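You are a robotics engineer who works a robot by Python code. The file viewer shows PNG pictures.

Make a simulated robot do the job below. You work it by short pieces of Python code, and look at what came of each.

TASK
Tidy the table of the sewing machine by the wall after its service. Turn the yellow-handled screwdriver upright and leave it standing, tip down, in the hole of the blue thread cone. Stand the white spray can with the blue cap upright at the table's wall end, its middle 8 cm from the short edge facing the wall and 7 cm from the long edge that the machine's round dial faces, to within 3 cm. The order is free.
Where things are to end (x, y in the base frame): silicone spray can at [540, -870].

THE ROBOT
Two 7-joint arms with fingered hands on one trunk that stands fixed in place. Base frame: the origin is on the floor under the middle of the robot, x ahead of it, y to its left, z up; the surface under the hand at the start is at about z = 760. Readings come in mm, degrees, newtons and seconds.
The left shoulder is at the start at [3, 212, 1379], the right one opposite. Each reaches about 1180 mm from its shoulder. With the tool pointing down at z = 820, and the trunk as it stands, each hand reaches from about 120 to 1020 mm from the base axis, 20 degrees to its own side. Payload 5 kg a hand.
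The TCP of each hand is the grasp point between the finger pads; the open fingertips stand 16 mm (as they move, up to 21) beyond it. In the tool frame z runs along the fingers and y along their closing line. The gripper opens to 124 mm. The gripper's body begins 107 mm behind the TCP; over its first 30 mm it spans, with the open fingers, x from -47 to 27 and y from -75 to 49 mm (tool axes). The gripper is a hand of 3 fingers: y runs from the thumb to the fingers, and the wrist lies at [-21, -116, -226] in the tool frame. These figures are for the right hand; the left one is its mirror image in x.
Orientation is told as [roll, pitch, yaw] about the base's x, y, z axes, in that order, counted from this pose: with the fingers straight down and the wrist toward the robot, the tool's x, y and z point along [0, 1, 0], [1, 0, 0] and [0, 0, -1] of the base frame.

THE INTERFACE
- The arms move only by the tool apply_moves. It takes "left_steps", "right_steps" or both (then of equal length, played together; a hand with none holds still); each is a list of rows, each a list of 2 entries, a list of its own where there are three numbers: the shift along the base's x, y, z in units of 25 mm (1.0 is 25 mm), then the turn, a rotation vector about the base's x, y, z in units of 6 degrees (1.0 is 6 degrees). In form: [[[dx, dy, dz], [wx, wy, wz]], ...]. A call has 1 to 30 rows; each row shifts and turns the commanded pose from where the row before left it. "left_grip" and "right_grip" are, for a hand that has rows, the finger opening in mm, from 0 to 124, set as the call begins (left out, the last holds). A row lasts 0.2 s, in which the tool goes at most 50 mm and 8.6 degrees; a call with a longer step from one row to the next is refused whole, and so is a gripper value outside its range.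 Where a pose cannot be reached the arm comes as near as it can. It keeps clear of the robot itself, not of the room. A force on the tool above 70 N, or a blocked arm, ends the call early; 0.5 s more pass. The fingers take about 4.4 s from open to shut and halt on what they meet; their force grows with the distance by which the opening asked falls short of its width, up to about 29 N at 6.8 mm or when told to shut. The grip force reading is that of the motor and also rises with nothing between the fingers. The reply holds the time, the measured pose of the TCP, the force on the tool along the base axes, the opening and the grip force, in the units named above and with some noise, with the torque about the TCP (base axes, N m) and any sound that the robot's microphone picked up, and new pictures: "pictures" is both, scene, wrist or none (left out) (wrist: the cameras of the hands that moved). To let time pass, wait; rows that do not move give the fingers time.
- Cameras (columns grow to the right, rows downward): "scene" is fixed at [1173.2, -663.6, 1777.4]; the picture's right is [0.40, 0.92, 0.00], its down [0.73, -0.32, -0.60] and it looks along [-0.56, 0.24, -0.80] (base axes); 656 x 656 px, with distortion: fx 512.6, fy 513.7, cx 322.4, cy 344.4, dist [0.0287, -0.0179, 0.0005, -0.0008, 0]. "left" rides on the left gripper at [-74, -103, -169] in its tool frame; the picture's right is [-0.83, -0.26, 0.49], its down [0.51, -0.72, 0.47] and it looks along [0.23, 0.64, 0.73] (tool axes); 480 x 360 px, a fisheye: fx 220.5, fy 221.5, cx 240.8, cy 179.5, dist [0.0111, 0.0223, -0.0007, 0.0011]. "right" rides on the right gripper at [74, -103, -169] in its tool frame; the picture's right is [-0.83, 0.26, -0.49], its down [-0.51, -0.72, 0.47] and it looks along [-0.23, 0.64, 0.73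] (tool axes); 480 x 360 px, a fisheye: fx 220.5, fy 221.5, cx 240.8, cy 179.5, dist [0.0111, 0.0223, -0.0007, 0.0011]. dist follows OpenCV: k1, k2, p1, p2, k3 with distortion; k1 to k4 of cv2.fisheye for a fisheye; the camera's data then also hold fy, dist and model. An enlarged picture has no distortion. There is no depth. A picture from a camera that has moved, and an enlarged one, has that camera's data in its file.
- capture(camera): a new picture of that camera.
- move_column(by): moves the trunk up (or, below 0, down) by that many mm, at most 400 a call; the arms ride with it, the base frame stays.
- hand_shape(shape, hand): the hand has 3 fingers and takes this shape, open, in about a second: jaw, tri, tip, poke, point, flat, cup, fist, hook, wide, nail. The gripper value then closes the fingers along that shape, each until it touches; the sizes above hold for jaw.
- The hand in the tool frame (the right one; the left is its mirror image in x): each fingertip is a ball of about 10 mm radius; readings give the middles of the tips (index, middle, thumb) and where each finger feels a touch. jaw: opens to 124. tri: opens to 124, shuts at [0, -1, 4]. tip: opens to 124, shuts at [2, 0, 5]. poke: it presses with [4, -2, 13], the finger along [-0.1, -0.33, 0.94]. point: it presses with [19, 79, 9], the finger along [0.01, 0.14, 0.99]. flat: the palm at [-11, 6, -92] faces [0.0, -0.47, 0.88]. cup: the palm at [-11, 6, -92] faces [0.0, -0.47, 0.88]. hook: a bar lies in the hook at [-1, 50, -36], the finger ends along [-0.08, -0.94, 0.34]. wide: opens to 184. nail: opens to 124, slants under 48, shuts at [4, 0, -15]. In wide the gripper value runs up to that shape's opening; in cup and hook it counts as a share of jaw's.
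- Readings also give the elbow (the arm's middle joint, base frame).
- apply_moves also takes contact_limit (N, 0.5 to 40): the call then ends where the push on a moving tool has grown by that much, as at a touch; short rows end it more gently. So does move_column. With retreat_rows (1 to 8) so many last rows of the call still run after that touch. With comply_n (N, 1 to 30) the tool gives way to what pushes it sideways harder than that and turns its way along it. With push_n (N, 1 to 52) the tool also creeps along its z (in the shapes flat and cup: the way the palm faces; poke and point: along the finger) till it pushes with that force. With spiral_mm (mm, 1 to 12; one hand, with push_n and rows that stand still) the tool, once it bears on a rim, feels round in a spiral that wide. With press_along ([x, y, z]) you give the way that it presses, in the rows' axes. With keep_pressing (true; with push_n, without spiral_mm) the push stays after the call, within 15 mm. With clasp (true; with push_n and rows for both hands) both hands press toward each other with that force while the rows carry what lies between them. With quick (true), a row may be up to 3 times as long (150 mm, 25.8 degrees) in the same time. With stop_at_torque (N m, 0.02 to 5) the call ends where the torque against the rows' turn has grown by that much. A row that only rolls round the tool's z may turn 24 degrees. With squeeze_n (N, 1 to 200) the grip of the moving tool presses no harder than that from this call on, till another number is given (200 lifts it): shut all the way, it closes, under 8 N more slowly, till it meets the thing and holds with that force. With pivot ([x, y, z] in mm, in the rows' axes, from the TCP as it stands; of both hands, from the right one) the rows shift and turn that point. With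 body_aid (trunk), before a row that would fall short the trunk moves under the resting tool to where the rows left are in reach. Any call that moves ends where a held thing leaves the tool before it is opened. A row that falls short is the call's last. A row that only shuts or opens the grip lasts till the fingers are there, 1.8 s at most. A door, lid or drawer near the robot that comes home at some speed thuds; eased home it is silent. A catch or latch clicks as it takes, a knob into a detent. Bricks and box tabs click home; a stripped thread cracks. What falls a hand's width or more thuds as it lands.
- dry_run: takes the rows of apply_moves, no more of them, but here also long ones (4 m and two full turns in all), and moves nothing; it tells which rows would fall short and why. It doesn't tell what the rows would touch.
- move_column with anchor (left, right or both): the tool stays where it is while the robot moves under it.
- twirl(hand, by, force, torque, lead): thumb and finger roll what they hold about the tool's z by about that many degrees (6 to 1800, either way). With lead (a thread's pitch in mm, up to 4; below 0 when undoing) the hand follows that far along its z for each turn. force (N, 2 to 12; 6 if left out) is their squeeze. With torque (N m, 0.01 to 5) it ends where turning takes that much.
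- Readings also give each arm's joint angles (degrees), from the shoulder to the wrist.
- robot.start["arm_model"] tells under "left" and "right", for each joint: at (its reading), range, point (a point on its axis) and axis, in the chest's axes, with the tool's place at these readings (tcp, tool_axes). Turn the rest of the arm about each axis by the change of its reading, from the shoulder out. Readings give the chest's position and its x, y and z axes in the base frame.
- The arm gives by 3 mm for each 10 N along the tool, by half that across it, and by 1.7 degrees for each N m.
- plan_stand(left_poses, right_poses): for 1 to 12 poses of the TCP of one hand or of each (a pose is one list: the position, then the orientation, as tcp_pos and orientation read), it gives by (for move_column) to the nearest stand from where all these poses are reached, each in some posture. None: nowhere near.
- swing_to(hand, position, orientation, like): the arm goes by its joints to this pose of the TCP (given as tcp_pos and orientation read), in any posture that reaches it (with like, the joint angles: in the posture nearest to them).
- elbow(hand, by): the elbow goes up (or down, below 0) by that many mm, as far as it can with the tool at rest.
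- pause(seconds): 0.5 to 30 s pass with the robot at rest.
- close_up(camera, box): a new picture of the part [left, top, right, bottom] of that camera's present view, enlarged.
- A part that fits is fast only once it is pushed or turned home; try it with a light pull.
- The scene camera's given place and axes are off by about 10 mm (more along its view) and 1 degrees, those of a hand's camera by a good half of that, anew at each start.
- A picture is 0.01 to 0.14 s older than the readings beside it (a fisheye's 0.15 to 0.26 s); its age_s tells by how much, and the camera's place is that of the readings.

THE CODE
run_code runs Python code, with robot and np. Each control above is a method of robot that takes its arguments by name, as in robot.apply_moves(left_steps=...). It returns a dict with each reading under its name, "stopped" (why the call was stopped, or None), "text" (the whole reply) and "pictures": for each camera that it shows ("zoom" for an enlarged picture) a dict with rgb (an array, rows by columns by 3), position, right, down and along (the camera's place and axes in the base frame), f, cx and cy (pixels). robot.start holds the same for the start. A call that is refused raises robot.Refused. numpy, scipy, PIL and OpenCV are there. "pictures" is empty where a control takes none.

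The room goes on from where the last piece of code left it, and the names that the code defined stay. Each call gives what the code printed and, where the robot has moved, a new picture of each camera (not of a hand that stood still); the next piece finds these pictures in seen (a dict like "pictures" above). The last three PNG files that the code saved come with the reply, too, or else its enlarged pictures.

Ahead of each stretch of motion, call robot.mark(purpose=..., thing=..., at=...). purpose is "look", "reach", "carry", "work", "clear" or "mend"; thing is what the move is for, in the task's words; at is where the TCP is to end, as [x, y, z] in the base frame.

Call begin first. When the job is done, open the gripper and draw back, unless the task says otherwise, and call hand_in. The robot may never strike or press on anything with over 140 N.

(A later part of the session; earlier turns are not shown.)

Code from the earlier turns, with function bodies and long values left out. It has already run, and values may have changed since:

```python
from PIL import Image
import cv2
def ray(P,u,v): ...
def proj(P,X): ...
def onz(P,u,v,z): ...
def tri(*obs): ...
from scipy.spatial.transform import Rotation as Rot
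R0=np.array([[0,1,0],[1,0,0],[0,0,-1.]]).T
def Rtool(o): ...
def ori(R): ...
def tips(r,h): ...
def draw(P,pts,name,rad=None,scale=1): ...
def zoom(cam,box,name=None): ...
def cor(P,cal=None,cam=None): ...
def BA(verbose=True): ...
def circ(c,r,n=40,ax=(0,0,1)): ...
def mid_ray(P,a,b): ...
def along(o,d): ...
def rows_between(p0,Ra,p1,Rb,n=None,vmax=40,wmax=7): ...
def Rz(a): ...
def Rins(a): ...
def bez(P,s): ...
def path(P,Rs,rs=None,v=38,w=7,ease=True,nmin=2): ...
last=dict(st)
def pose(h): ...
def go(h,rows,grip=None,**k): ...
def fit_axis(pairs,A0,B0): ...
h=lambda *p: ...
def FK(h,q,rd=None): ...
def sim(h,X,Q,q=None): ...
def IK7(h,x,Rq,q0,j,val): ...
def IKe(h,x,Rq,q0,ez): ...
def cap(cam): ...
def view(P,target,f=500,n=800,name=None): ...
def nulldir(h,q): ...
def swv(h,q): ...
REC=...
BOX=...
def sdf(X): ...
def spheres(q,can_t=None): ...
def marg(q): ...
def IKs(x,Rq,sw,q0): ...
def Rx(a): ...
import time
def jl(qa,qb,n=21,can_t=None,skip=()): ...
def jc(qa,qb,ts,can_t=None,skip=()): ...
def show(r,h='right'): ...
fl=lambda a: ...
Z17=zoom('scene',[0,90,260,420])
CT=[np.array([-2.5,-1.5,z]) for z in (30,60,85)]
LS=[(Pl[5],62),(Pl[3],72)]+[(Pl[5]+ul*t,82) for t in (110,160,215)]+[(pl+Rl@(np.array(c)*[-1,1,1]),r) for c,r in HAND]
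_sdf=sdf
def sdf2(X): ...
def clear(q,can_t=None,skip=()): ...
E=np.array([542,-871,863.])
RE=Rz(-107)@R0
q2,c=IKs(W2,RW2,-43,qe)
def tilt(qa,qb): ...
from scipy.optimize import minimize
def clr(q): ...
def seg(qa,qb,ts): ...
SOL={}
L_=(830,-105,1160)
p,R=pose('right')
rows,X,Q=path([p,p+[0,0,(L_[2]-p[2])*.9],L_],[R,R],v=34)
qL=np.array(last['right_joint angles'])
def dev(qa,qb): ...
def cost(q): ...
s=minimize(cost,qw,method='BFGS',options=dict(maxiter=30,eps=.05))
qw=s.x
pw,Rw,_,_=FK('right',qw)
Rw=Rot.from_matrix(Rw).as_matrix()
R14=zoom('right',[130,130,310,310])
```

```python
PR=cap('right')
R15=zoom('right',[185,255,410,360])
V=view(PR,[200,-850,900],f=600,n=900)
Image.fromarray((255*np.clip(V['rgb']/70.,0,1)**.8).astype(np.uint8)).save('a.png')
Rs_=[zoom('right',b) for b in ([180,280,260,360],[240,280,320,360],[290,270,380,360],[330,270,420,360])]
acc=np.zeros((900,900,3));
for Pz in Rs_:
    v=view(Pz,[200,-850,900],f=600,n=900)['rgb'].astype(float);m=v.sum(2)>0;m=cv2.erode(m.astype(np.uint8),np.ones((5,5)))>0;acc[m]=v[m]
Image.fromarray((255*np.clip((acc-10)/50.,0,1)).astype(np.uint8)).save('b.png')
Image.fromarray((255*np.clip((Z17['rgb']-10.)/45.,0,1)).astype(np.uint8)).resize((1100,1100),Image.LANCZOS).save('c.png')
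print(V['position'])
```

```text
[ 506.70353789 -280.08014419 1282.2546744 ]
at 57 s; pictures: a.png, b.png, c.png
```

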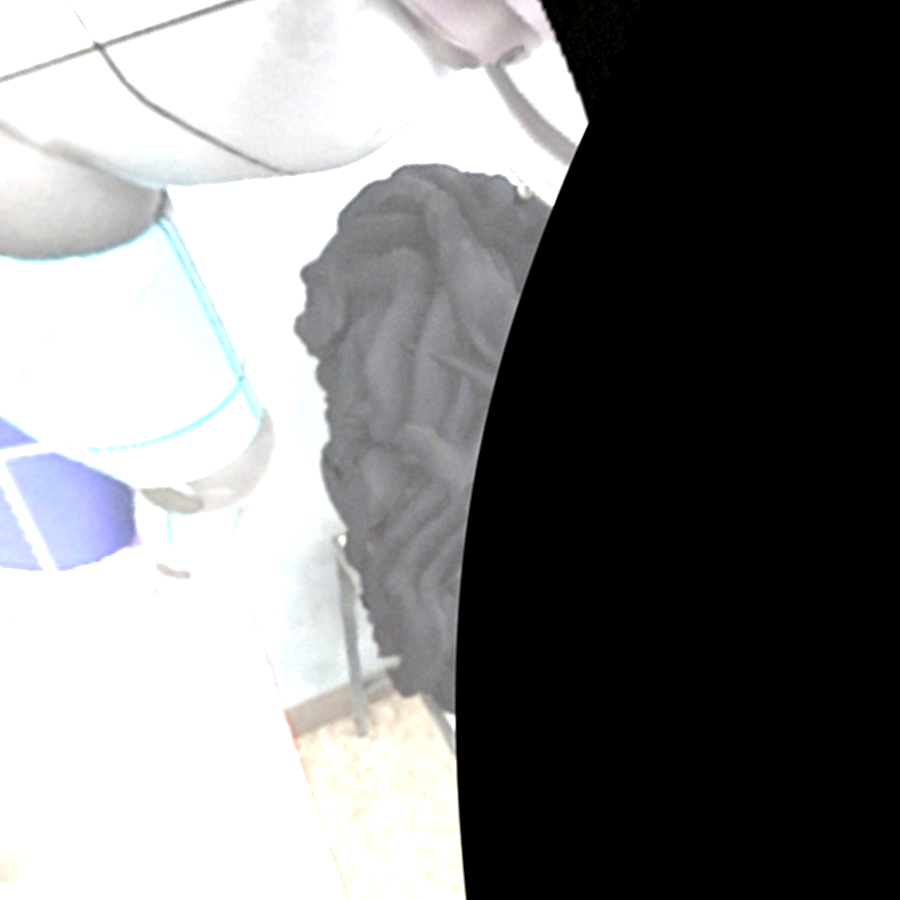

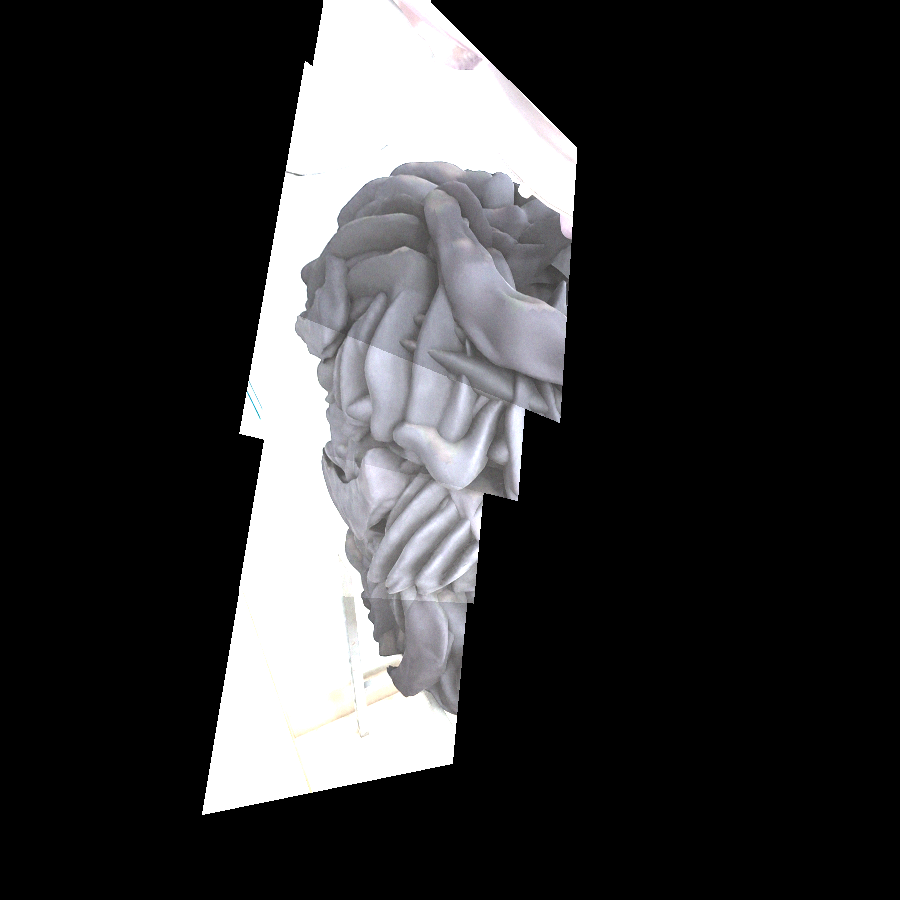

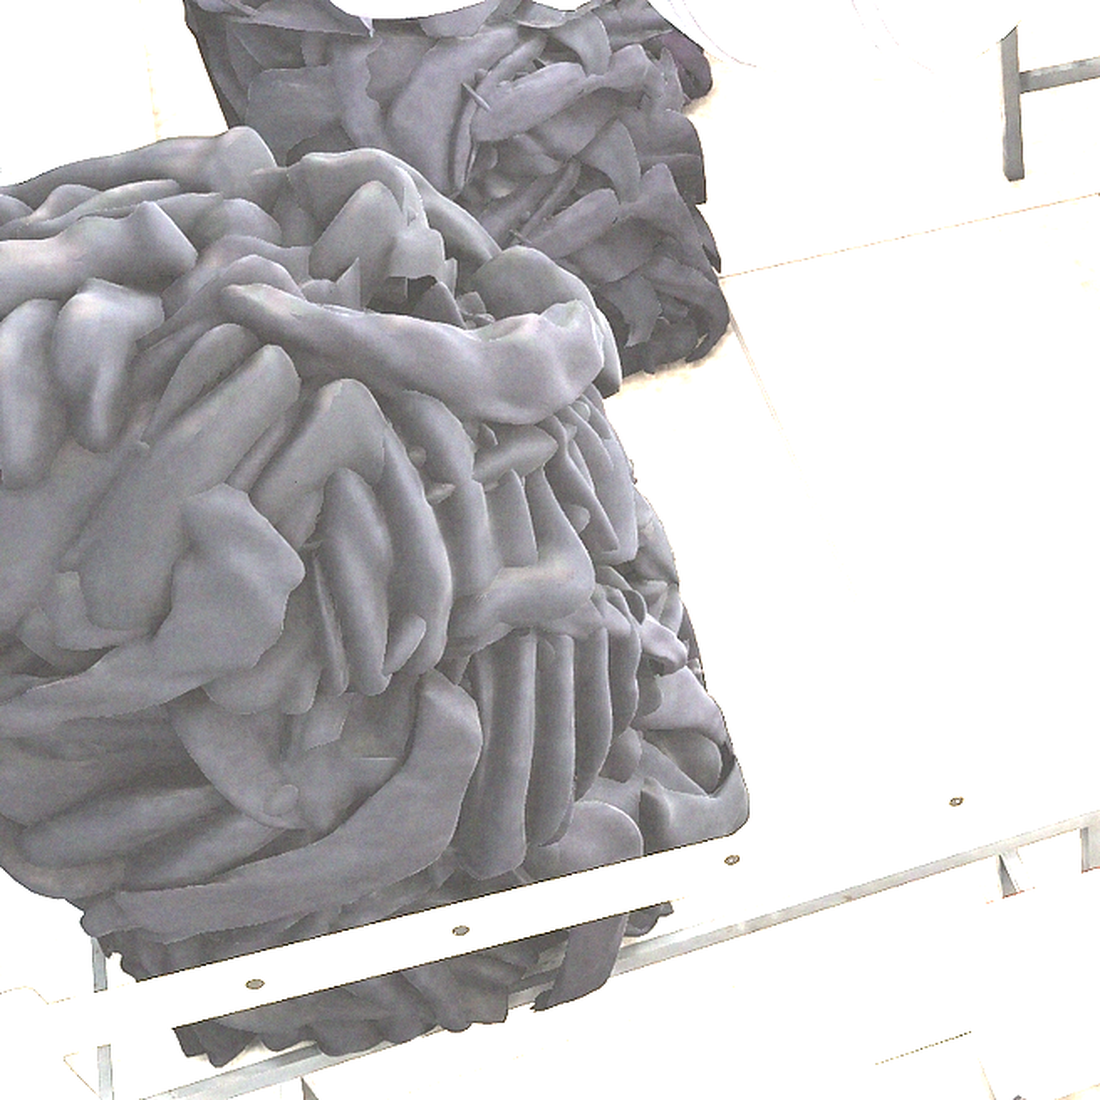

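```python
k=656/1100;zc=cor(Z17)
for a,b in [((430,205),(224,298)),((430,351),(478,478)),((397,434),(458,640)),((460,488),(575,612)),((390,588),(490,878)),((410,695),(540,1008)),((297,325),(230,680)),((305,268),(230,487)),((505,365),(540,420)),((410,248),(345,380)),((408,345),(440,492)),((410,312),(418,457)),((380,440),(400,675)),((420,218),(275,348)),((498,174),(245,128)),((372,450),(430,672)),((385,294),(345,470)),((330,255),(240,490)),((565,315),(585,305)),((405,165),(150,203))]:
    print(a,tri((V,*a),(zc,b[0]*k,b[1]*k)))
for a in [(297,325),(303,270),(340,215),(405,165),(323,460)]:
    o,d=ray(V,*a);print(a,[(o+d*(y-o[1])/d[1]).round() for y in (-750,-850,-950)])
```

```text
(430, 205) (array([ 238.4, -813.2, 1198.2]), [4.2, 4.2])
(430, 351) (array([ 291.9, -717.8, 1091.3]), [2.2, 2.2])
(397, 434) (array([ 308.4, -764.1,  989.4]), [4.0, 4.0])
(460, 488) (array([ 276.2, -692.2,  957.4]), [3.8, 3.8])
(390, 588) (array([ 306.5, -810.6,  749.7]), [0.9, 0.9])
(410, 695) (array([ 278.2, -822.6,  525.1]), [9.2, 9.2])
(297, 325) (array([ 370.5, -877.3, 1070.8]), [11.7, 11.7])
(305, 268) (array([ 353.6, -833.2, 1155.1]), [10.4, 10.4])
(505, 365) (array([ 243.4, -673.8, 1085. ]), [2.1, 2.1])
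(410, 248) (array([ 284.7, -765.8, 1168.9]), [0.6, 0.6])
(408, 345) (array([ 301.3, -740.2, 1092.7]), [0.2, 0.2])
(410, 312) (array([ 297.3, -744.4, 1119.3]), [1.9, 1.9])
(380, 440) (array([ 308.6, -804.5,  967.3]), [0.8, 0.8])
(420, 218) (array([ 261.8, -795.3, 1185.2]), [2.9, 2.9])
(498, 174) (array([ 177.6, -778.5, 1238.9]), [20.4, 20.4])
(372, 450) (array([ 323.7, -784.6,  972.9]), [4.1, 4.1])
(385, 294) (array([ 303.7, -783.2, 1126.4]), [1.5, 1.5])
(330, 255) (array([ 336.4, -831.9, 1154.3]), [1.9, 1.9])
(565, 315) (array([ 221.6, -627.4, 1139.7]), [0.3, 0.3])
(405, 165) (array([ 247. , -827.9, 1245.3]), [20.3, 20.3])
(297, 325) [array([ 394., -750., 1123.]), array([ 370., -850., 1089.]), array([ 346., -950., 1055.])]
(303, 270) [array([ 383., -750., 1166.]), array([ 357., -850., 1141.]), array([ 331., -950., 1116.])]
(340, 215) [array([ 350., -750., 1203.]), array([ 316., -850., 1187.]), array([ 283., -950., 1170.])]
(405, 165) [array([ 294., -750., 1236.]), array([ 248., -850., 1226.]), array([ 203., -950., 1216.])]
(323, 460) [array([ 387., -750.,  994.]), array([ 361., -850.,  932.]), array([ 335., -950.,  871.])]
at 57 s; pictures: none, as the robot has not moved
```

```python
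from scipy.spatial import ConvexHull,cKDTree
HP=np.array([[238,-813,1205],[292,-718,1091],[276,-692,957],[372,-870,1075],[357,-835,1155],[243,-674,1085],[285,-766,1169],[262,-795,1190],[150,-785,1225],[324,-785,973],[336,-832,1160],[222,-622,1142],[248,-850,1235],[316,-850,1190],[362,-850,930],[190,-610,1100],[83,-612,1120],[76,-680,1160],[-20,-660,1115],[-100,-800,1150],[100,-900,1240],[300,-1050,1100],[0,-1100,1100],[175,-605,586],[290,-757,586],[270,-1070,586],[-100,-650,586],[-100,-1100,586],[250,-650,950]],float)
H=ConvexHull(HP);pts=[]
for s_ in H.simplices:
    a,b,c=HP[s_];n=int(max(np.linalg.norm(a-b),np.linalg.norm(a-c),np.linalg.norm(b-c))/12)+2
    pts+=[a+(b-a)*i/n+(c-a)*j/n for i in range(n+1) for j in range(n+1-i)]
TREE=cKDTree(np.array(pts));PB=BOX.pop('pile',None) or PB
def sdf2(X):
    o=_sdf(X);o['larm']=np.min([np.linalg.norm(X-c,axis=1)-r for c,r in LS],0)
    ins=(X@H.equations[:,:3].T+H.equations[:,3]).max(1)<0;o['pile']=TREE.query(X)[0]*np.where(ins,-1,1);return o
qn=np.array(last['right_joint angles'])
print('now',clear(qn)[:1],'contact1',clear(np.array(REC[10][1]))[:1],'start',clear(np.array(REC[9][1]))[:1],'swing1',[a[0] for a in jc(np.array([-18.5,68.7,38.8,133.2,65.5,-79.3,28.7]),np.array([94.5,70.7,-78,115.8,67.7,-73.4,46.9]),np.linspace(0,.7,8))])
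for ps in (-80,-95,-105,-115):
    q=np.array([82,65,-112,60,62,-68,105.])
    for sw in (110,120,130,140,150):
        q,c=IKs(E,Rz(ps)@R0,sw,q);print(ps,sw,q.round(),round(c),round(marg(q)),FK('right',q)[2][3].round(),clear(q,CT,('table',))[:3])
    q=np.array([36,26,38,65,-30,-80,54.])
    for sw in (0,-20,-43):
        q,c=IKs(E,Rz(ps)@R0,sw,q);print(ps,sw,q.round(),round(c),round(marg(q)),[a for a in clear(q,CT,('table',)) if a[1]=='pile'])
p,R=pose('right');q=qn
for sw in (80,90,100,110,120,130):
    q,c=IKs(p,R,sw,q);print('here',sw,q.round(),round(marg(q)),FK('right',q)[2][3].round())
```

```text
now [(10, 'pile', 'elbow')] contact1 [(-8, 'pile', 'elbow')] start [(19, 'pile', 'elbow')] swing1 [29, 11, -2, -8, -2, 10, 27, 47]
-80 110 [ 62.  77. -84.  70.  49. -57.  95.] 0 58 [ 122. -669. 1300.] [(-30, 'pile', 'bulb'), (69, 'disc', 'hand'), (83, 'mach', 'hand')]
-80 120 [  85.   76. -115.   70.   55.  -52.   99.] 0 32 [ 144. -668. 1334.] [(-12, 'pile', 'bulb'), (69, 'disc', 'hand'), (83, 'mach', 'hand')]
-80 130 [ 101.   73. -139.   70.   60.  -47.  103.] 0 8 [ 170. -661. 1365.] [(6, 'pile', 'bulb'), (69, 'disc', 'hand'), (83, 'mach', 'hand')]
-80 140 [ 110.   68. -156.   70.   66.  -42.  107.] 0 -9 [ 198. -649. 1392.] [(20, 'pile', 'bulb'), (69, 'disc', 'hand'), (83, 'mach', 'hand')]
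-80 150 [ 114.   63. -168.   70.   71.  -36.  111.] 0 -21 [ 228. -633. 1414.] [(34, 'pile', 'bulb'), (69, 'disc', 'hand'), (83, 'mach', 'hand')]
-80 0 [ 32.  25.  42.  70. -20. -73.  32.] 0 42 [(37, 'pile', 'bulb')]
-80 -20 [ 41.  18.  55.  70. -32. -68.  21.] 0 41 [(73, 'pile', 'bulb')]
-80 -43 [ 53.  12.  72.  70. -45. -60.   9.] 0 35 [(95, 'pile', 'bulb')]
-95 110 [ 68.  74. -90.  66.  53. -66. 105.] 0 49 [ 151. -660. 1297.] [(-11, 'pile', 'bulb'), (66, 'disc', 'hand'), (72, 'mach', 'hand')]
-95 120 [  85.   72. -115.   66.   59.  -61.  109.] 0 32 [ 171. -658. 1329.] [(6, 'pile', 'bulb'), (66, 'disc', 'hand'), (72, 'mach', 'hand')]
-95 130 [  98.   69. -136.   66.   66.  -56.  112.] 0 11 [ 195. -650. 1358.] [(24, 'pile', 'bulb'), (66, 'disc', 'hand'), (72, 'mach', 'hand')]
-95 140 [ 106.   65. -152.   66.   73.  -51.  114.] 0 -5 [ 221. -638. 1384.] [(42, 'pile', 'bulb'), (66, 'disc', 'hand'), (72, 'mach', 'hand')]
-95 150 [ 111.   60. -164.   66.   80.  -45.  116.] 0 -17 [ 249. -622. 1404.] [(57, 'pile', 'bulb'), (66, 'disc', 'hand'), (72, 'mach', 'hand')]
-95 0 [ 35.  26.  39.  66. -28. -79.  49.] 0 36 [(58, 'pile', 'bulb')]
-95 -20 [ 43.  19.  53.  66. -42. -72.  39.] 0 42 [(94, 'pile', 'bulb')]
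-95 -43 [ 54.  13.  70.  66. -57. -62.  30.] 0 36 [(118, 'pile', 'bulb')]
-105 110 [ 70.  71. -92.  62.  56. -71. 112.] 0 44 [ 172. -652. 1293.] [(5, 'pile', 'bulb'), (50, 'pin', 'hand'), (58, 'disc', 'hand')]
-105 120 [  85.   70. -114.   62.   63.  -66.  114.] 0 33 [ 190. -649. 1324.] [(20, 'pile', 'bulb'), (50, 'pin', 'hand'), (58, 'disc', 'hand')]
-105 130 [  96.   67. -133.   62.   71.  -61.  117.] 0 14 [ 212. -642. 1351.] [(36, 'pile', 'bulb'), (50, 'pin', 'hand'), (58, 'disc', 'hand')]
-105 140 [ 103.   63. -149.   62.   78.  -56.  118.] 0 -2 [ 237. -630. 1375.] [(50, 'pin', 'hand'), (53, 'pile', 'bulb'), (58, 'disc', 'hand')]
-105 150 [ 108.   59. -161.   62.   86.  -51.  119.] 0 -14 [ 263. -614. 1394.] [(50, 'pin', 'hand'), (58, 'disc', 'hand'), (71, 'pile', 'bulb')]
-105 0 [ 37.  27.  37.  62. -32. -83.  59.] 0 32 [(71, 'pile', 'bulb')]
-105 -20 [ 45.  19.  52.  62. -47. -76.  51.] 0 39 [(105, 'pile', 'bulb')]
-105 -43 [ 55.  14.  69.  62. -64. -66.  43.] 0 37 [(124, 'pile', 'hand')]
-115 110 [ 72.  68. -93.  58.  60. -76. 117.] 0 39 [ 193. -642. 1288.] [(22, 'pile', 'bulb'), (27, 'pin', 'hand'), (52, 'disc', 'hand')]
-115 120 [  84.   67. -113.   58.   68.  -71.  119.] 0 34 [ 210. -639. 1316.] [(27, 'pin', 'hand'), (34, 'pile', 'bulb'), (52, 'disc', 'hand')]
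-115 130 [  93.   65. -131.   58.   76.  -67.  121.] 0 16 [ 230. -632. 1342.] [(27, 'pin', 'hand'), (49, 'pile', 'bulb'), (52, 'disc', 'hand')]
-115 140 [ 100.   61. -146.   58.   84.  -62.  122.] 0 1 [ 252. -621. 1364.] [(27, 'pin', 'hand'), (52, 'disc', 'hand'), (64, 'pile', 'bulb')]
-115 150 [ 104.   57. -158.   58.   92.  -57.  122.] 0 -11 [ 276. -606. 1382.] [(27, 'pin', 'hand'), (52, 'disc', 'hand'), (80, 'pile', 'bulb')]
-115 0 [ 40.  28.  35.  58. -35. -87.  69.] 0 28 [(82, 'pile', 'bulb')]
-115 -20 [ 47.  21.  50.  58. -51. -80.  62.] 0 35 [(114, 'pile', 'bulb')]
-115 -43 [ 56.  15.  68.  58. -70. -70.  56.] 0 38 [(124, 'pile', 'hand')]
here 80 [  61.   72.  -53.  133.   27. -112.   78.] 3 [ 154. -659. 1295.]
here 90 [  91.   75.  -87.  133.   33. -107.   86.] 8 [ 156. -666. 1365.]
here 100 [ 123.   73. -123.  133.   39. -102.   94.] 11 [ 162. -660. 1435.]
here 110 [ 141.   67. -145.  133.   43.  -96.  101.] 2 [ 170. -644. 1503.]
here 120 [ 151.   59. -158.  133.   47.  -89.  108.] -11 [ 180. -615. 1567.]
here 130 [ 155.   51. -167.  133.   49.  -82.  115.] -20 [ 193. -577. 1625.]
at 57 s; pictures: none, as the robot has not moved
```

```python
def Ry(a): return Rot.from_euler('y',a,degrees=True).as_matrix()
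p,R=pose('right');res=[];t0=time.time()
for x in (560,610,660):
 for y in (-430,-360,-290,-220):
  for z in (1080,1170):
   for yw in (-70,-100):
    for tl in (20,35):
        az=np.arctan2(y+212+120,x+30);d=np.array([np.cos(az),np.sin(az),0])
        Rq=Rot.from_rotvec(np.cross([0,0,-1],d)*np.radians(tl)).as_matrix()@Rz(yw)@R0
        q=qn.copy();cs=[];ms=[]
        for sw in (72,60,45,25,0):
            q,c=IKs(np.array([x,y,z],float),Rq,sw,q);cs.append(clear(q,CT)[0]);ms.append(round(marg(q)))
        res.append((x,y,z,yw,tl,min(cs),ms))
print(time.time()-t0)
for o in res:
    if o[5][0]>25 and min(o[6])>-3: print(o)
print(sorted(res,key=lambda o:-min(o[6]))[:8])
```

```text
11.260555505752563
[(660, -430, 1080, -70, 35, (-41, 'pile', 'elbow'), [18, 18, 19, 23, 23]), (610, -430, 1080, -70, 35, (-48, 'pile', 'elbow'), [16, 16, 16, 16, 16]), (660, -360, 1080, -70, 35, (-25, 'pile', 'elbow'), [13, 13, 14, 19, 21]), (660, -430, 1170, -70, 35, (-41, 'pile', 'elbow'), [13, 11, 11, 14, 20]), (560, -430, 1080, -70, 35, (-51, 'pile', 'elbow'), [10, 10, 10, 10, 10]), (610, -360, 1080, -70, 35, (-35, 'pile', 'elbow'), [11, 10, 12, 14, 14]), (560, -360, 1080, -70, 35, (-43, 'pile', 'elbow'), [8, 8, 8, 8, 8]), (610, -430, 1170, -70, 35, (-53, 'pile', 'elbow'), [10, 8, 8, 12, 13])]
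at 57 s; pictures: none, as the robot has not moved
```

```python
res=[];t0=time.time()
for w in ([520,-130],[560,-180],[600,-220],[640,-260],[600,-160],[660,-210]):
  for wz in (1300,1360):
   for o_ in ([-15,-20,-10],[-15,-35,-10],[-30,-30,0],[-30,-30,-20],[0,-25,-10],[-15,-35,-30]):
        Rq=Rtool(o_);x=np.array(w+[wz],float)-Rq@[-21,-116,-226]
        q=qn.copy();cs=[];ms=[]
        for sw in (72,60,45,25,0):
            q,c=IKs(x,Rq,sw,q);cs.append(clear(q,CT));ms.append(round(marg(q)))
        pile_=min(a[0] for c_ in cs for a in c_ if a[1]=='pile');oth=min(a for c_ in cs for a in c_ if a[1]!='pile')
        res.append((w,wz,o_,x.round(),round(np.linalg.norm(x-p)),pile_,oth,ms))
for o in res:
    if o[5]>35 and o[6][0]>35 and min(o[7])>8: print(o)
```

```text
([520, -130], 1300, [-15, -35, -10], array([ 733., -206., 1183.]), 319, 87, (43, 'larm', 'bulb'), [21, 21, 23, 25, 19])
([520, -130], 1300, [-30, -30, 0], array([ 724., -225., 1179.]), 298, 87, (43, 'larm', 'bulb'), [18, 19, 21, 25, 19])
([520, -130], 1300, [0, -25, -10], array([ 721., -144., 1144.]), 364, 87, (43, 'larm', 'bulb'), [25, 25, 25, 25, 19])
([520, -130], 1360, [-15, -20, -10], array([ 696., -200., 1189.]), 303, 106, (46, 'larm', 'bulb'), [13, 11, 9, 11, 18])
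([520, -130], 1360, [-15, -35, -10], array([ 733., -206., 1243.]), 326, 106, (46, 'larm', 'bulb'), [18, 18, 19, 24, 18])
([520, -130], 1360, [-30, -30, 0], array([ 724., -225., 1239.]), 305, 106, (46, 'larm', 'bulb'), [16, 15, 17, 22, 18])
([520, -130], 1360, [0, -25, -10], array([ 721., -144., 1204.]), 364, 106, (46, 'larm', 'bulb'), [24, 23, 21, 20, 18])
([560, -180], 1300, [-15, -35, -10], array([ 773., -256., 1183.]), 311, 66, (81, 'larm', 'bulb'), [29, 29, 30, 30, 21])
([560, -180], 1300, [-30, -30, 0], array([ 764., -275., 1179.]), 291, 66, (81, 'larm', 'bulb'), [26, 27, 28, 30, 21])
([560, -180], 1300, [-15, -35, -30], array([ 734., -325., 1183.]), 238, 66, (45, 'ctl', 'can'), [10, 11, 14, 22, 21])
([560, -180], 1360, [-15, -20, -10], array([ 736., -250., 1189.]), 288, 84, (79, 'mach', 'can'), [21, 18, 16, 17, 21])
([560, -180], 1360, [-15, -35, -10], array([ 773., -256., 1243.]), 318, 84, (85, 'larm', 'bulb'), [26, 25, 26, 29, 21])
([560, -180], 1360, [-30, -30, 0], array([ 764., -275., 1239.]), 298, 84, (85, 'larm', 'bulb'), [24, 23, 24, 28, 21])
([560, -180], 1360, [0, -25, -10], array([ 761., -194., 1204.]), 347, 84, (85, 'larm', 'bulb'), [30, 30, 27, 26, 21])
([600, -220], 1300, [-15, -35, -10], array([ 813., -296., 1183.]), 320, 61, (84, 'mach', 'can'), [36, 36, 37, 37, 23])
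([600, -220], 1300, [-30, -30, 0], array([ 804., -315., 1179.]), 303, 61, (65, 'ctl', 'can'), [33, 33, 34, 37, 23])
([600, -220], 1360, [-15, -20, -10], array([ 776., -290., 1189.]), 293, 78, (79, 'mach', 'can'), [27, 24, 22, 22, 24])
([600, -220], 1360, [-15, -35, -10], array([ 813., -296., 1243.]), 327, 78, (120, 'larm', 'bulb'), [33, 32, 32, 35, 24])
([600, -220], 1360, [-30, -30, 0], array([ 804., -315., 1239.]), 310, 78, (102, 'ctl', 'can'), [31, 30, 30, 33, 24])
([600, -220], 1360, [-30, -30, -20], array([ 759., -379., 1239.]), 245, 78, (73, 'ctl', 'can'), [12, 13, 15, 21, 24])
([600, -220], 1360, [0, -25, -10], array([ 801., -234., 1204.]), 347, 78, (94, 'mach', 'can'), [36, 36, 33, 31, 24])
([600, -220], 1360, [-15, -35, -30], array([ 774., -365., 1243.]), 264, 78, (75, 'ctl', 'can'), [15, 15, 17, 23, 24])
([640, -260], 1300, [-15, -35, -10], array([ 853., -336., 1183.]), 340, 62, (95, 'mach', 'can'), [43, 42, 43, 44, 26])
([640, -260], 1300, [-30, -30, 0], array([ 844., -355., 1179.]), 324, 62, (71, 'ctl', 'can'), [40, 40, 41, 43, 26])
([640, -260], 1300, [0, -25, -10], array([ 841., -274., 1144.]), 357, 62, (43, 'mach', 'can'), [44, 44, 43, 41, 26])
([640, -260], 1360, [-15, -20, -10], array([ 816., -330., 1189.]), 308, 80, (64, 'ctl', 'can'), [34, 30, 28, 27, 26])
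([640, -260], 1360, [-15, -35, -10], array([ 853., -336., 1243.]), 346, 80, (126, 'ctl', 'can'), [40, 39, 39, 40, 26])
([640, -260], 1360, [-30, -30, 0], array([ 844., -355., 1239.]), 330, 80, (107, 'ctl', 'can'), [38, 37, 37, 38, 26])
([640, -260], 1360, [-30, -30, -20], array([ 799., -419., 1239.]), 273, 80, (71, 'bar', 'can'), [19, 19, 21, 27, 26])
([640, -260], 1360, [0, -25, -10], array([ 841., -274., 1204.]), 357, 80, (99, 'mach', 'can'), [43, 42, 39, 36, 26])
([640, -260], 1360, [-15, -35, -30], array([ 814., -405., 1243.]), 291, 80, (83, 'ctl', 'can'), [22, 22, 23, 29, 26])
([600, -160], 1300, [-15, -35, -10], array([ 813., -236., 1183.]), 354, 104, (68, 'larm', 'bulb'), [30, 31, 32, 37, 20])
([600, -160], 1300, [-30, -30, 0], array([ 804., -255., 1179.]), 335, 104, (68, 'larm', 'bulb'), [28, 28, 30, 35, 20])
([600, -160], 1300, [-30, -30, -20], array([ 759., -319., 1179.]), 262, 104, (42, 'ctl', 'can'), [9, 10, 14, 22, 20])
([600, -160], 1300, [0, -25, -10], array([ 801., -174., 1144.]), 389, 105, (36, 'mach', 'can'), [37, 36, 34, 34, 20])
([600, -160], 1300, [-15, -35, -30], array([ 774., -305., 1183.]), 283, 104, (63, 'ctl', 'can'), [12, 13, 16, 24, 20])
([600, -160], 1360, [-15, -20, -10], array([ 776., -230., 1189.]), 330, 122, (76, 'larm', 'bulb'), [23, 20, 18, 19, 20])
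([600, -160], 1360, [-15, -35, -10], array([ 813., -236., 1243.]), 360, 122, (76, 'larm', 'bulb'), [28, 28, 28, 32, 20])
([600, -160], 1360, [-30, -30, 0], array([ 804., -255., 1239.]), 341, 122, (76, 'larm', 'bulb'), [26, 25, 26, 30, 20])
([600, -160], 1360, [0, -25, -10], array([ 801., -174., 1204.]), 388, 122, (76, 'larm', 'bulb'), [35, 32, 30, 28, 20])
([600, -160], 1360, [-15, -35, -30], array([ 774., -305., 1243.]), 291, 121, (76, 'larm', 'bulb'), [9, 10, 13, 20, 20])
([660, -210], 1300, [-15, -35, -10], array([ 873., -286., 1183.]), 378, 108, (106, 'mach', 'can'), [40, 40, 41, 41, 23])
([660, -210], 1300, [-30, -30, 0], array([ 864., -305., 1179.]), 361, 108, (98, 'mach', 'can'), [38, 38, 39, 41, 23])
([660, -210], 1300, [0, -25, -10], array([ 861., -224., 1144.]), 401, 108, (55, 'mach', 'can'), [47, 44, 42, 41, 23])
([660, -210], 1300, [-15, -35, -30], array([ 834., -355., 1183.]), 316, 108, (57, 'ctl', 'can'), [21, 22, 25, 31, 23])
([660, -210], 1360, [-15, -20, -10], array([ 836., -280., 1189.]), 349, 124, (81, 'mach', 'can'), [32, 29, 27, 27, 23])
([660, -210], 1360, [-15, -35, -10], array([ 873., -286., 1243.]), 384, 125, (127, 'larm', 'bulb'), [38, 37, 37, 39, 23])
([660, -210], 1360, [-30, -30, 0], array([ 864., -305., 1239.]), 367, 125, (127, 'larm', 'bulb'), [35, 35, 35, 38, 23])
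([660, -210], 1360, [-30, -30, -20], array([ 819., -369., 1239.]), 303, 124, (81, 'ctl', 'can'), [17, 17, 19, 25, 23])
([660, -210], 1360, [0, -25, -10], array([ 861., -224., 1204.]), 401, 125, (106, 'mach', 'can'), [44, 41, 38, 36, 23])
([660, -210], 1360, [-15, -35, -30], array([ 834., -355., 1243.]), 323, 124, (97, 'ctl', 'can'), [19, 19, 22, 27, 23])
at 57 s; pictures: none, as the robot has not moved
```

```python
p,R=pose('right');RM=Rtool([-22,-24,-10]);M=np.array([580,-195,1360.])-RM@[-21,-116,-226];print(M)
rows1,X,Q=path([p,(p+M)/2+[-25,30,35],M],[R,RM],v=38)
o=sim('right',X,Q)
for (q,P),x in zip(o,X): print(x.round(),q.round(),round(swv('right',q)),round(marg(q)),P[3].round(),clear(q,CT)[:2])
q=o[-1][0]
for sw in (60,45,30,15,0):
    q,c=IKs(M,RM,sw,q);print(sw,q.round(),round(marg(q)),FK('right',q)[2][3].round(),clear(q,CT)[:2])
qlow=q
W3=np.array([545,-690,960.]);RW3=Rtool([0,-10,-85])
for P_,Rs in (([M,[600,-350,1180],[550,-480,980],W3],[RM,Rtool([-8,-24,-40]),RW3]),([W3,[542,-830,940],E+[0,0,60],E+[0,0,10]],[RW3,RE,RE])):
    rows,X,Q=path(P_,Rs,v=38);o=sim('right',X,Q,q)
    for (q,P),x in zip(o,X): print(x.round(),q.round(),round(swv('right',q)),round(marg(q)),P[3].round(),clear(q,CT)[:2])
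```

```text
[ 760.12646707 -292.95704961 1208.56726809]
[ 536. -456. 1176.] [  47.   68.  -37.  133.   22. -115.   71.] 73 0 [ 154. -646. 1243.] [(11, 'pile', 'elbow'), (145, 'bar', 'hand')]
[ 543. -447. 1180.] [  48.   66.  -38.  133.   21. -116.   69.] 71 -1 [ 165. -640. 1238.] [(8, 'pile', 'elbow'), (142, 'bar', 'hand')]
[ 559. -428. 1188.] [  51.   63.  -39.  132.   19. -116.   66.] 70 -1 [ 187. -628. 1229.] [(4, 'pile', 'elbow'), (138, 'bar', 'hand')]
[ 582. -404. 1197.] [  54.   60.  -42.  130.   17. -116.   63.] 68 -1 [ 214. -612. 1221.] [(3, 'pile', 'elbow'), (120, 'ctl', 'can')]
[ 608. -381. 1204.] [  57.   56.  -44.  128.   15. -114.   60.] 66 1 [ 239. -596. 1216.] [(9, 'pile', 'elbow'), (97, 'ctl', 'can')]
[ 635. -360. 1210.] [  59.   53.  -46.  126.   13. -112.   57.] 65 3 [ 261. -580. 1214.] [(19, 'pile', 'elbow'), (78, 'ctl', 'can')]
[ 663. -340. 1213.] [  61.   51.  -48.  123.   12. -109.   54.] 65 6 [ 280. -566. 1212.] [(35, 'pile', 'elbow'), (67, 'ctl', 'can')]
[ 694. -323. 1214.] [  63.   48.  -49.  119.   11. -105.   52.] 64 10 [ 296. -552. 1211.] [(51, 'pile', 'elbow'), (67, 'ctl', 'can')]
[ 725. -308. 1212.] [  64.   46.  -51.  116.   10. -101.   49.] 64 14 [ 310. -539. 1211.] [(68, 'pile', 'elbow'), (77, 'ctl', 'can')]
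[ 749. -297. 1210.] [ 65.  45. -52. 113.   9. -97.  48.] 64 18 [ 320. -529. 1210.] [(79, 'pile', 'elbow'), (85, 'ctl', 'can')]
[ 760. -293. 1209.] [ 66.  44. -52. 111.   9. -96.  47.] 64 19 [ 324. -525. 1210.] [(85, 'pile', 'elbow'), (88, 'ctl', 'can')]
60 [ 62.  42. -48. 111.   7. -96.  44.] 19 [ 323. -513. 1189.] [(84, 'pile', 'elbow'), (88, 'ctl', 'can')]
45 [ 53.  33. -33. 111.  -2. -97.  31.] 18 [ 319. -457. 1115.] [(88, 'ctl', 'can'), (104, 'mach', 'can')]
30 [ 47.  22. -21. 111. -12. -95.  18.] 20 [ 315. -382. 1058.] [(88, 'ctl', 'can'), (104, 'mach', 'can')]
15 [ 43.  11. -10. 111. -20. -92.   6.] 23 [ 312. -296. 1022.] [(88, 'ctl', 'can'), (104, 'mach', 'can')]
0 [ 42.  -1.  -1. 111. -28. -86.  -6.] 22 [ 309. -203. 1010.] [(88, 'ctl', 'can'), (98, 'larm', 'bulb')]
[ 760. -293. 1209.] [ 42.  -1.  -1. 111. -28. -86.  -6.] 0 22 [ 309. -203. 1010.] [(88, 'ctl', 'can'), (98, 'larm', 'bulb')]
[ 748. -297. 1206.] [ 41.  -1.  -1. 113. -28. -87.  -5.] 0 22 [ 302. -202. 1005.] [(83, 'ctl', 'can'), (98, 'larm', 'bulb')]
[ 724. -308. 1199.] [ 39.  -1.  -0. 116. -30. -88.  -4.] -1 22 [ 287. -201.  993.] [(70, 'ctl', 'can'), (93, 'mach', 'can')]
[ 695. -324. 1185.] [ 36.  -1.   1. 120. -31. -89.  -2.] -2 22 [ 265. -200.  978.] [(51, 'ctl', 'can'), (79, 'mach', 'can')]
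[ 669. -342. 1168.] [ 32.  -2.   3. 123. -33. -89.  -0.] -3 21 [ 242. -200.  964.] [(40, 'ctl', 'can'), (60, 'mach', 'can')]
[ 646. -362. 1148.] [ 29.  -2.   5. 125. -33. -88.   2.] -4 19 [ 218. -200.  951.] [(45, 'ctl', 'can'), (45, 'mach', 'can')]
[ 626. -384. 1126.] [ 26.  -2.   8. 126. -34. -86.   4.] -4 18 [ 195. -201.  940.] [(38, 'mach', 'can'), (60, 'ctl', 'can')]
[ 609. -408. 1104.] [ 23.  -2.  10. 127. -33. -85.   7.] -5 17 [ 174. -202.  931.] [(42, 'mach', 'can'), (75, 'ctl', 'hand')]
[ 595. -433. 1082.] [ 21.  -2.  13. 127. -33. -83.   9.] -5 17 [ 155. -204.  924.] [(53, 'dial', 'can'), (54, 'mach', 'can')]
[ 583. -460. 1060.] [ 20.  -2.  16. 126. -35. -82.  13.] -6 18 [ 148. -201.  922.] [(33, 'dial', 'can'), (69, 'mach', 'can')]
[ 573. -488. 1040.] [ 20.  -3.  19. 124. -36. -82.  16.] -7 20 [ 147. -201.  922.] [(31, 'dial', 'can'), (81, 'mach', 'hand')]
[ 565. -517. 1020.] [ 21.  -3.  23. 121. -37. -82.  20.] -8 20 [ 150. -203.  923.] [(38, 'dial', 'can'), (84, 'mach', 'hand')]
[ 558. -549. 1003.] [ 22.  -2.  26. 118. -38. -82.  23.] -9 21 [ 158. -209.  925.] [(47, 'dial', 'can'), (89, 'mach', 'hand')]
[ 553. -581.  987.] [ 23.  -1.  29. 114. -39. -82.  26.] -10 22 [ 170. -218.  929.] [(54, 'dial', 'can'), (92, 'mach', 'hand')]
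[ 549. -615.  975.] [ 25.   0.  32. 111. -40. -82.  28.] -11 23 [ 185. -231.  936.] [(61, 'dial', 'can'), (98, 'mach', 'hand')]
[ 547. -650.  966.] [ 28.   2.  35. 106. -41. -83.  31.] -11 25 [ 202. -248.  944.] [(72, 'dial', 'can'), (98, 'table', 'can')]
[ 545. -677.  961.] [ 30.   4.  37. 103. -42. -83.  33.] -12 27 [ 217. -263.  953.] [(84, 'dial', 'hand'), (93, 'table', 'can')]
[ 545. -690.  960.] [ 31.   4.  38. 101. -42. -84.  34.] -12 27 [ 223. -271.  957.] [(85, 'dial', 'hand'), (91, 'table', 'can')]
[ 545. -690.  960.] [ 31.   4.  38. 101. -42. -84.  34.] -12 27 [ 223. -271.  957.] [(85, 'dial', 'hand'), (91, 'table', 'can')]
[ 545. -703.  958.] [ 32.   5.  39.  99. -42. -84.  34.] -12 28 [ 229. -279.  962.] [(88, 'dial', 'hand'), (89, 'disc', 'hand')]
[ 544. -730.  954.] [ 34.   7.  41.  95. -43. -84.  36.] -13 30 [ 241. -296.  972.] [(80, 'disc', 'hand'), (85, 'table', 'can')]
[ 543. -766.  947.] [ 37.  10.  43.  89. -43. -84.  39.] -14 31 [ 259. -321.  989.] [(76, 'disc', 'hand'), (78, 'table', 'can')]
[ 543. -801.  939.] [ 40.  14.  45.  82. -45. -85.  43.] -16 30 [ 277. -348. 1010.] [(69, 'table', 'can'), (83, 'disc', 'can')]
[ 542. -829.  929.] [ 44.  17.  47.  74. -47. -86.  48.] -17 29 [ 293. -374. 1033.] [(59, 'table', 'can'), (79, 'disc', 'hand')]
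[ 542. -858.  910.] [ 45.  20.  48.  68. -46. -83.  50.] -17 32 [ 293. -396. 1045.] [(40, 'table', 'can'), (64, 'disc', 'hand')]
[ 542. -870.  886.] [ 44.  21.  49.  64. -46. -80.  52.] -17 35 [ 289. -405. 1046.] [(16, 'table', 'can'), (49, 'pin', 'hand')]
[ 542. -871.  873.] [ 44.  21.  49.  63. -46. -79.  53.] -17 36 [ 287. -406. 1045.] [(3, 'table', 'can'), (46, 'pin', 'hand')]
at 57 s; pictures: none, as the robot has not moved
```

```python
for om,cp,oM in (([-24,-25,-38],[-25,10,50],[-25,-26,-10]),([-28,-28,-35],[-25,0,60],[-30,-28,-10]),([-28,-28,-30],[-40,-20,70],[-30,-28,-10])):
    RM=Rtool(oM);M=np.array([580,-195,1365.])-RM@[-21,-116,-226];print(om,M)
    rows1,X,Q=path([p,(p+M)/2+cp,M],[R,Rtool(om),RM],[0,.3,1],v=36,w=6)
    o=sim('right',X,Q)
    for (q,P),x in zip(o,X): print(x.round(),q.round(),round(swv('right',q)),round(marg(q)),P[3].round(),clear(q,CT)[:2])
```

```text
[-24, -25, -38] [ 761.65261953 -304.68933748 1223.77827696]
[ 536. -456. 1176.] [  47.   68.  -37.  133.   22. -115.   71.] 73 0 [ 154. -646. 1243.] [(11, 'pile', 'elbow'), (145, 'bar', 'hand')]
[ 543. -449. 1182.] [  49.   65.  -39.  132.   19. -117.   69.] 71 -2 [ 171. -637. 1236.] [(7, 'pile', 'elbow'), (141, 'bar', 'hand')]
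[ 560. -433. 1194.] [  54.   61.  -43.  130.   14. -121.   65.] 69 -6 [ 205. -618. 1225.] [(4, 'pile', 'elbow'), (135, 'bar', 'hand')]
[ 585. -413. 1207.] [  59.   56.  -48.  127.    7. -125.   61.] 68 -10 [ 246. -593. 1220.] [(15, 'pile', 'elbow'), (128, 'ctl', 'can')]
[ 611. -393. 1218.] [  62.   53.  -50.  125.    5. -123.   58.] 68 -8 [ 269. -578. 1222.] [(30, 'pile', 'elbow'), (108, 'ctl', 'can')]
[ 639. -374. 1225.] [  64.   51.  -51.  123.    5. -119.   55.] 67 -4 [ 283. -568. 1223.] [(43, 'pile', 'elbow'), (87, 'ctl', 'can')]
[ 668. -355. 1229.] [  65.   50.  -52.  121.    6. -114.   53.] 67 1 [ 295. -558. 1224.] [(55, 'pile', 'elbow'), (73, 'ctl', 'can')]
[ 697. -338. 1231.] [  66.   48.  -53.  118.    6. -109.   51.] 66 6 [ 306. -549. 1224.] [(67, 'pile', 'elbow'), (70, 'ctl', 'can')]
[ 728. -321. 1229.] [  67.   47.  -53.  115.    7. -103.   49.] 66 12 [ 316. -539. 1223.] [(77, 'ctl', 'can'), (77, 'pile', 'elbow')]
[ 751. -310. 1226.] [ 67.  46. -54. 113.   7. -99.  47.] 66 16 [ 323. -532. 1223.] [(83, 'ctl', 'can'), (85, 'pile', 'elbow')]
[ 762. -305. 1224.] [ 68.  45. -54. 111.   7. -97.  47.] 65 18 [ 326. -529. 1222.] [(86, 'ctl', 'can'), (89, 'pile', 'elbow')]
[-28, -28, -35] [ 759.74611804 -322.97020736 1237.37571125]
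[ 536. -456. 1176.] [  47.   68.  -37.  133.   22. -115.   71.] 73 0 [ 154. -646. 1243.] [(11, 'pile', 'elbow'), (145, 'bar', 'hand')]
[ 542. -451. 1183.] [  49.   66.  -39.  132.   19. -117.   69.] 72 -2 [ 169. -639. 1238.] [(8, 'pile', 'elbow'), (141, 'bar', 'hand')]
[ 557. -440. 1196.] [  53.   62.  -43.  131.   13. -121.   64.] 70 -6 [ 198. -623. 1230.] [(6, 'pile', 'elbow'), (135, 'bar', 'hand')]
[ 579. -425. 1211.] [  58.   58.  -48.  129.    6. -123.   59.] 70 -8 [ 234. -603. 1226.] [(14, 'pile', 'elbow'), (130, 'bar', 'hand')]
[ 603. -409. 1225.] [  62.   55.  -52.  126.    2. -123.   55.] 70 -8 [ 260. -587. 1228.] [(28, 'pile', 'elbow'), (120, 'ctl', 'can')]
[ 632. -391. 1236.] [  64.   53.  -53.  124.    2. -119.   53.] 69 -4 [ 276. -577. 1230.] [(41, 'pile', 'elbow'), (102, 'ctl', 'can')]
[ 662. -374. 1242.] [  66.   51.  -53.  122.    2. -115.   50.] 68 0 [ 290. -566. 1232.] [(54, 'pile', 'elbow'), (87, 'ctl', 'can')]
[ 693. -357. 1244.] [  67.   49.  -54.  119.    3. -110.   48.] 68 5 [ 303. -555. 1232.] [(66, 'pile', 'elbow'), (80, 'ctl', 'can')]
[ 725. -340. 1243.] [  68.   48.  -55.  115.    3. -105.   47.] 67 10 [ 315. -544. 1231.] [(78, 'pile', 'elbow'), (82, 'ctl', 'can')]
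[ 749. -328. 1240.] [  68.   46.  -55.  113.    4. -101.   45.] 67 14 [ 323. -536. 1230.] [(84, 'ctl', 'can'), (87, 'pile', 'elbow')]
[ 760. -323. 1237.] [ 69.  46. -56. 111.   4. -99.  45.] 67 16 [ 326. -532. 1230.] [(85, 'ctl', 'can'), (91, 'pile', 'elbow')]
[-28, -28, -30] [ 759.74611804 -322.97020736 1237.37571125]
[ 536. -456. 1176.] [  47.   68.  -37.  133.   22. -115.   71.] 73 0 [ 154. -646. 1243.] [(11, 'pile', 'elbow'), (145, 'bar', 'hand')]
[ 541. -453. 1183.] [  48.   67.  -38.  133.   20. -116.   69.] 72 -1 [ 164. -642. 1241.] [(10, 'pile', 'elbow'), (142, 'bar', 'hand')]
[ 552. -445. 1196.] [  52.   64.  -41.  132.   15. -118.   65.] 71 -3 [ 183. -633. 1237.] [(9, 'pile', 'elbow'), (137, 'bar', 'hand')]
[ 569. -435. 1211.] [  56.   62.  -45.  131.    9. -119.   60.] 71 -4 [ 207. -620. 1234.] [(11, 'pile', 'elbow'), (132, 'bar', 'hand')]
[ 587. -424. 1225.] [  59.   59.  -49.  130.    4. -119.   55.] 71 -4 [ 229. -608. 1233.] [(17, 'pile', 'elbow'), (130, 'bar', 'hand')]
[ 614. -408. 1237.] [  61.   57.  -50.  128.    4. -117.   52.] 70 -2 [ 247. -598. 1234.] [(25, 'pile', 'elbow'), (114, 'ctl', 'can')]
[ 642. -391. 1245.] [  63.   55.  -51.  125.    4. -113.   50.] 69 2 [ 265. -585. 1233.] [(35, 'pile', 'elbow'), (99, 'ctl', 'can')]
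[ 671. -374. 1248.] [  65.   52.  -52.  122.    4. -110.   48.] 68 5 [ 282. -573. 1232.] [(47, 'pile', 'elbow'), (88, 'ctl', 'can')]
[ 699. -357. 1248.] [  66.   50.  -53.  119.    4. -106.   47.] 67 9 [ 297. -559. 1230.] [(59, 'pile', 'elbow'), (82, 'ctl', 'can')]
[ 728. -341. 1244.] [  67.   48.  -54.  115.    3. -103.   45.] 66 12 [ 311. -546. 1228.] [(73, 'pile', 'elbow'), (83, 'ctl', 'can')]
[ 750. -329. 1240.] [  68.   46.  -54.  113.    3. -100.   45.] 66 15 [ 321. -535. 1226.] [(84, 'ctl', 'can'), (84, 'pile', 'elbow')]
[ 760. -323. 1237.] [ 68.  45. -55. 111.   3. -99.  44.] 66 16 [ 326. -530. 1225.] [(85, 'ctl', 'can'), (89, 'pile', 'elbow')]
at 57 s; pictures: none, as the robot has not moved
```

```python
RM=Rtool([-22,-22,-10]);M=np.array([580,-195,1365.])-RM@[-21,-116,-226]
def plan1():
    p,R=pose('right');return path([p,(p+M)/2+[-25,30,30],M],[R,Rtool([-17,-19,-24]),RM],[0,.35,1],v=36,w=6)
qq,c=IKs(*pose('right'),86,np.array(last['right_joint angles']))
rows1,X,Q=plan1();o=sim('right',X,Q,qq)
for (q,P),x in zip(o,X): print(x.round(),q.round(),round(swv('right',q)),round(marg(q)),P[3].round(),clear(q,CT)[:2])
ok=min(clear(q,CT)[0][0] for q,_ in o)>55 and min(marg(q) for q,_ in o)>4
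if ok:
    robot.mark(purpose='mend',thing='white spray can with the blue cap',at=fl(M))
    r=show(robot.elbow(hand='right',by=95))
    if not r['stopped'] and last['right_elbow'][2]>1320:
        rows1,X,Q=plan1();r=show(robot.apply_moves(right_steps=rows1))
```

```text
[ 536. -456. 1176.] [  77.   75.  -72.  133.   31. -109.   83.] 86 6 [ 155. -664. 1337.] [(83, 'pile', 'elbow'), (145, 'bar', 'hand')]
[ 543. -447. 1179.] [  78.   74.  -72.  133.   31. -109.   82.] 86 6 [ 163. -662. 1335.] [(83, 'pile', 'elbow'), (142, 'bar', 'hand')]
[ 558. -428. 1187.] [  79.   72.  -72.  132.   30. -108.   79.] 85 7 [ 178. -655. 1333.] [(83, 'pile', 'elbow'), (137, 'mach', 'can')]
[ 581. -404. 1195.] [  80.   69.  -72.  131.   29. -106.   75.] 84 9 [ 198. -647. 1331.] [(86, 'pile', 'elbow'), (119, 'ctl', 'can')]
[ 606. -381. 1201.] [  81.   67.  -73.  130.   28. -103.   72.] 83 12 [ 219. -637. 1328.] [(91, 'pile', 'elbow'), (96, 'ctl', 'can')]
[ 632. -359. 1206.] [  82.   63.  -73.  127.   27. -102.   70.] 82 13 [ 246. -621. 1325.] [(78, 'ctl', 'can'), (98, 'pile', 'elbow')]
[ 660. -340. 1209.] [  83.   59.  -74.  124.   25. -101.   67.] 82 14 [ 270. -606. 1322.] [(67, 'ctl', 'can'), (102, 'mach', 'can')]
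[ 690. -322. 1210.] [ 83.  56. -75. 120.  24. -99.  65.] 81 16 [ 291. -590. 1320.] [(67, 'ctl', 'can'), (103, 'mach', 'can')]
[ 720. -307. 1210.] [ 84.  53. -75. 116.  23. -96.  63.] 81 19 [ 310. -574. 1318.] [(77, 'ctl', 'can'), (103, 'mach', 'can')]
[ 744. -296. 1208.] [ 84.  51. -76. 113.  22. -94.  61.] 81 21 [ 323. -563. 1317.] [(84, 'ctl', 'can'), (102, 'mach', 'can')]
[ 755. -292. 1207.] [ 84.  50. -76. 111.  22. -93.  61.] 81 22 [ 329. -557. 1316.] [(88, 'ctl', 'can'), (101, 'mach', 'can')]
t: 58.7
right_tcp_pos: [535.5, -456.1, 1176.1]
right_orientation: [-15.0, -17.2, -40.2]
right_force: [0.7, -0.4, -2.4]
right_moment: [0.0, -0.01, -0.01]
right_width: 35.9
right_grip_force: 19.8
right_shape: jaw
right_fingertips: [[7.8, 26.4, 4.4], [-16.2, 26.3, 4.2], [-0.3, -33.0, 4.2]]
right_touch: [[6.1, 19.9, 5.4], [-10.7, 19.9, 3.9], [-1.2, -24.6, 3.7]]
right_joint angles: [77.3, 74.8, -72.1, 132.7, 30.9, -109.4, 82.8]
right_elbow: [155.9, -665.0, 1334.3]
trunk travel left (down, up): [-564.0, 0.0]
chest position: [-17.5, 0.2, 1381.5]
chest axes: [[0.9931, 0.0, -0.117], [0.0, 1.0, 0.0002], [0.117, -0.0002, 0.9931]]
stops so far: 2
swivel 86.0 [(83, 'pile', 'elbow'), (144, 'bar', 'hand'), (172, 'ctl', 'hand')]
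t: 61.7
right_tcp_pos: [755.6, -292.9, 1205.3]
right_orientation: [-21.9, -22.2, -10.3]
right_force: [-0.6, 0.1, -1.5]
right_moment: [0.03, 0.03, 0.03]
right_width: 35.9
right_grip_force: 19.7
right_shape: jaw
right_fingertips: [[7.8, 26.4, 4.4], [-16.2, 26.3, 4.2], [-0.3, -33.0, 4.2]]
right_touch: [[6.2, 20.5, 4.5], [-10.7, 20.7, 4.9], [-1.2, -25.4, 4.9]]
right_joint angles: [85.0, 50.4, -77.2, 111.5, 21.6, -92.6, 61.6]
right_elbow: [327.6, -556.7, 1319.4]
right joints allow a turn about the tool's z of: [100.0, -240.0]
trunk travel left (down, up): [-564.0, 0.0]
chest position: [-16.4, 0.3, 1381.5]
chest axes: [[0.993, 0.0001, -0.1182], [-0.0001, 1.0, 0.0001], [0.1182, -0.0001, 0.993]]
stops so far: 2
swivel 81.8 [(144, 'pile', 'elbow'), (164, 'mach', 'hand'), (167, 'ctl', 'hand')]
at 62 s; pictures: scene, right
```

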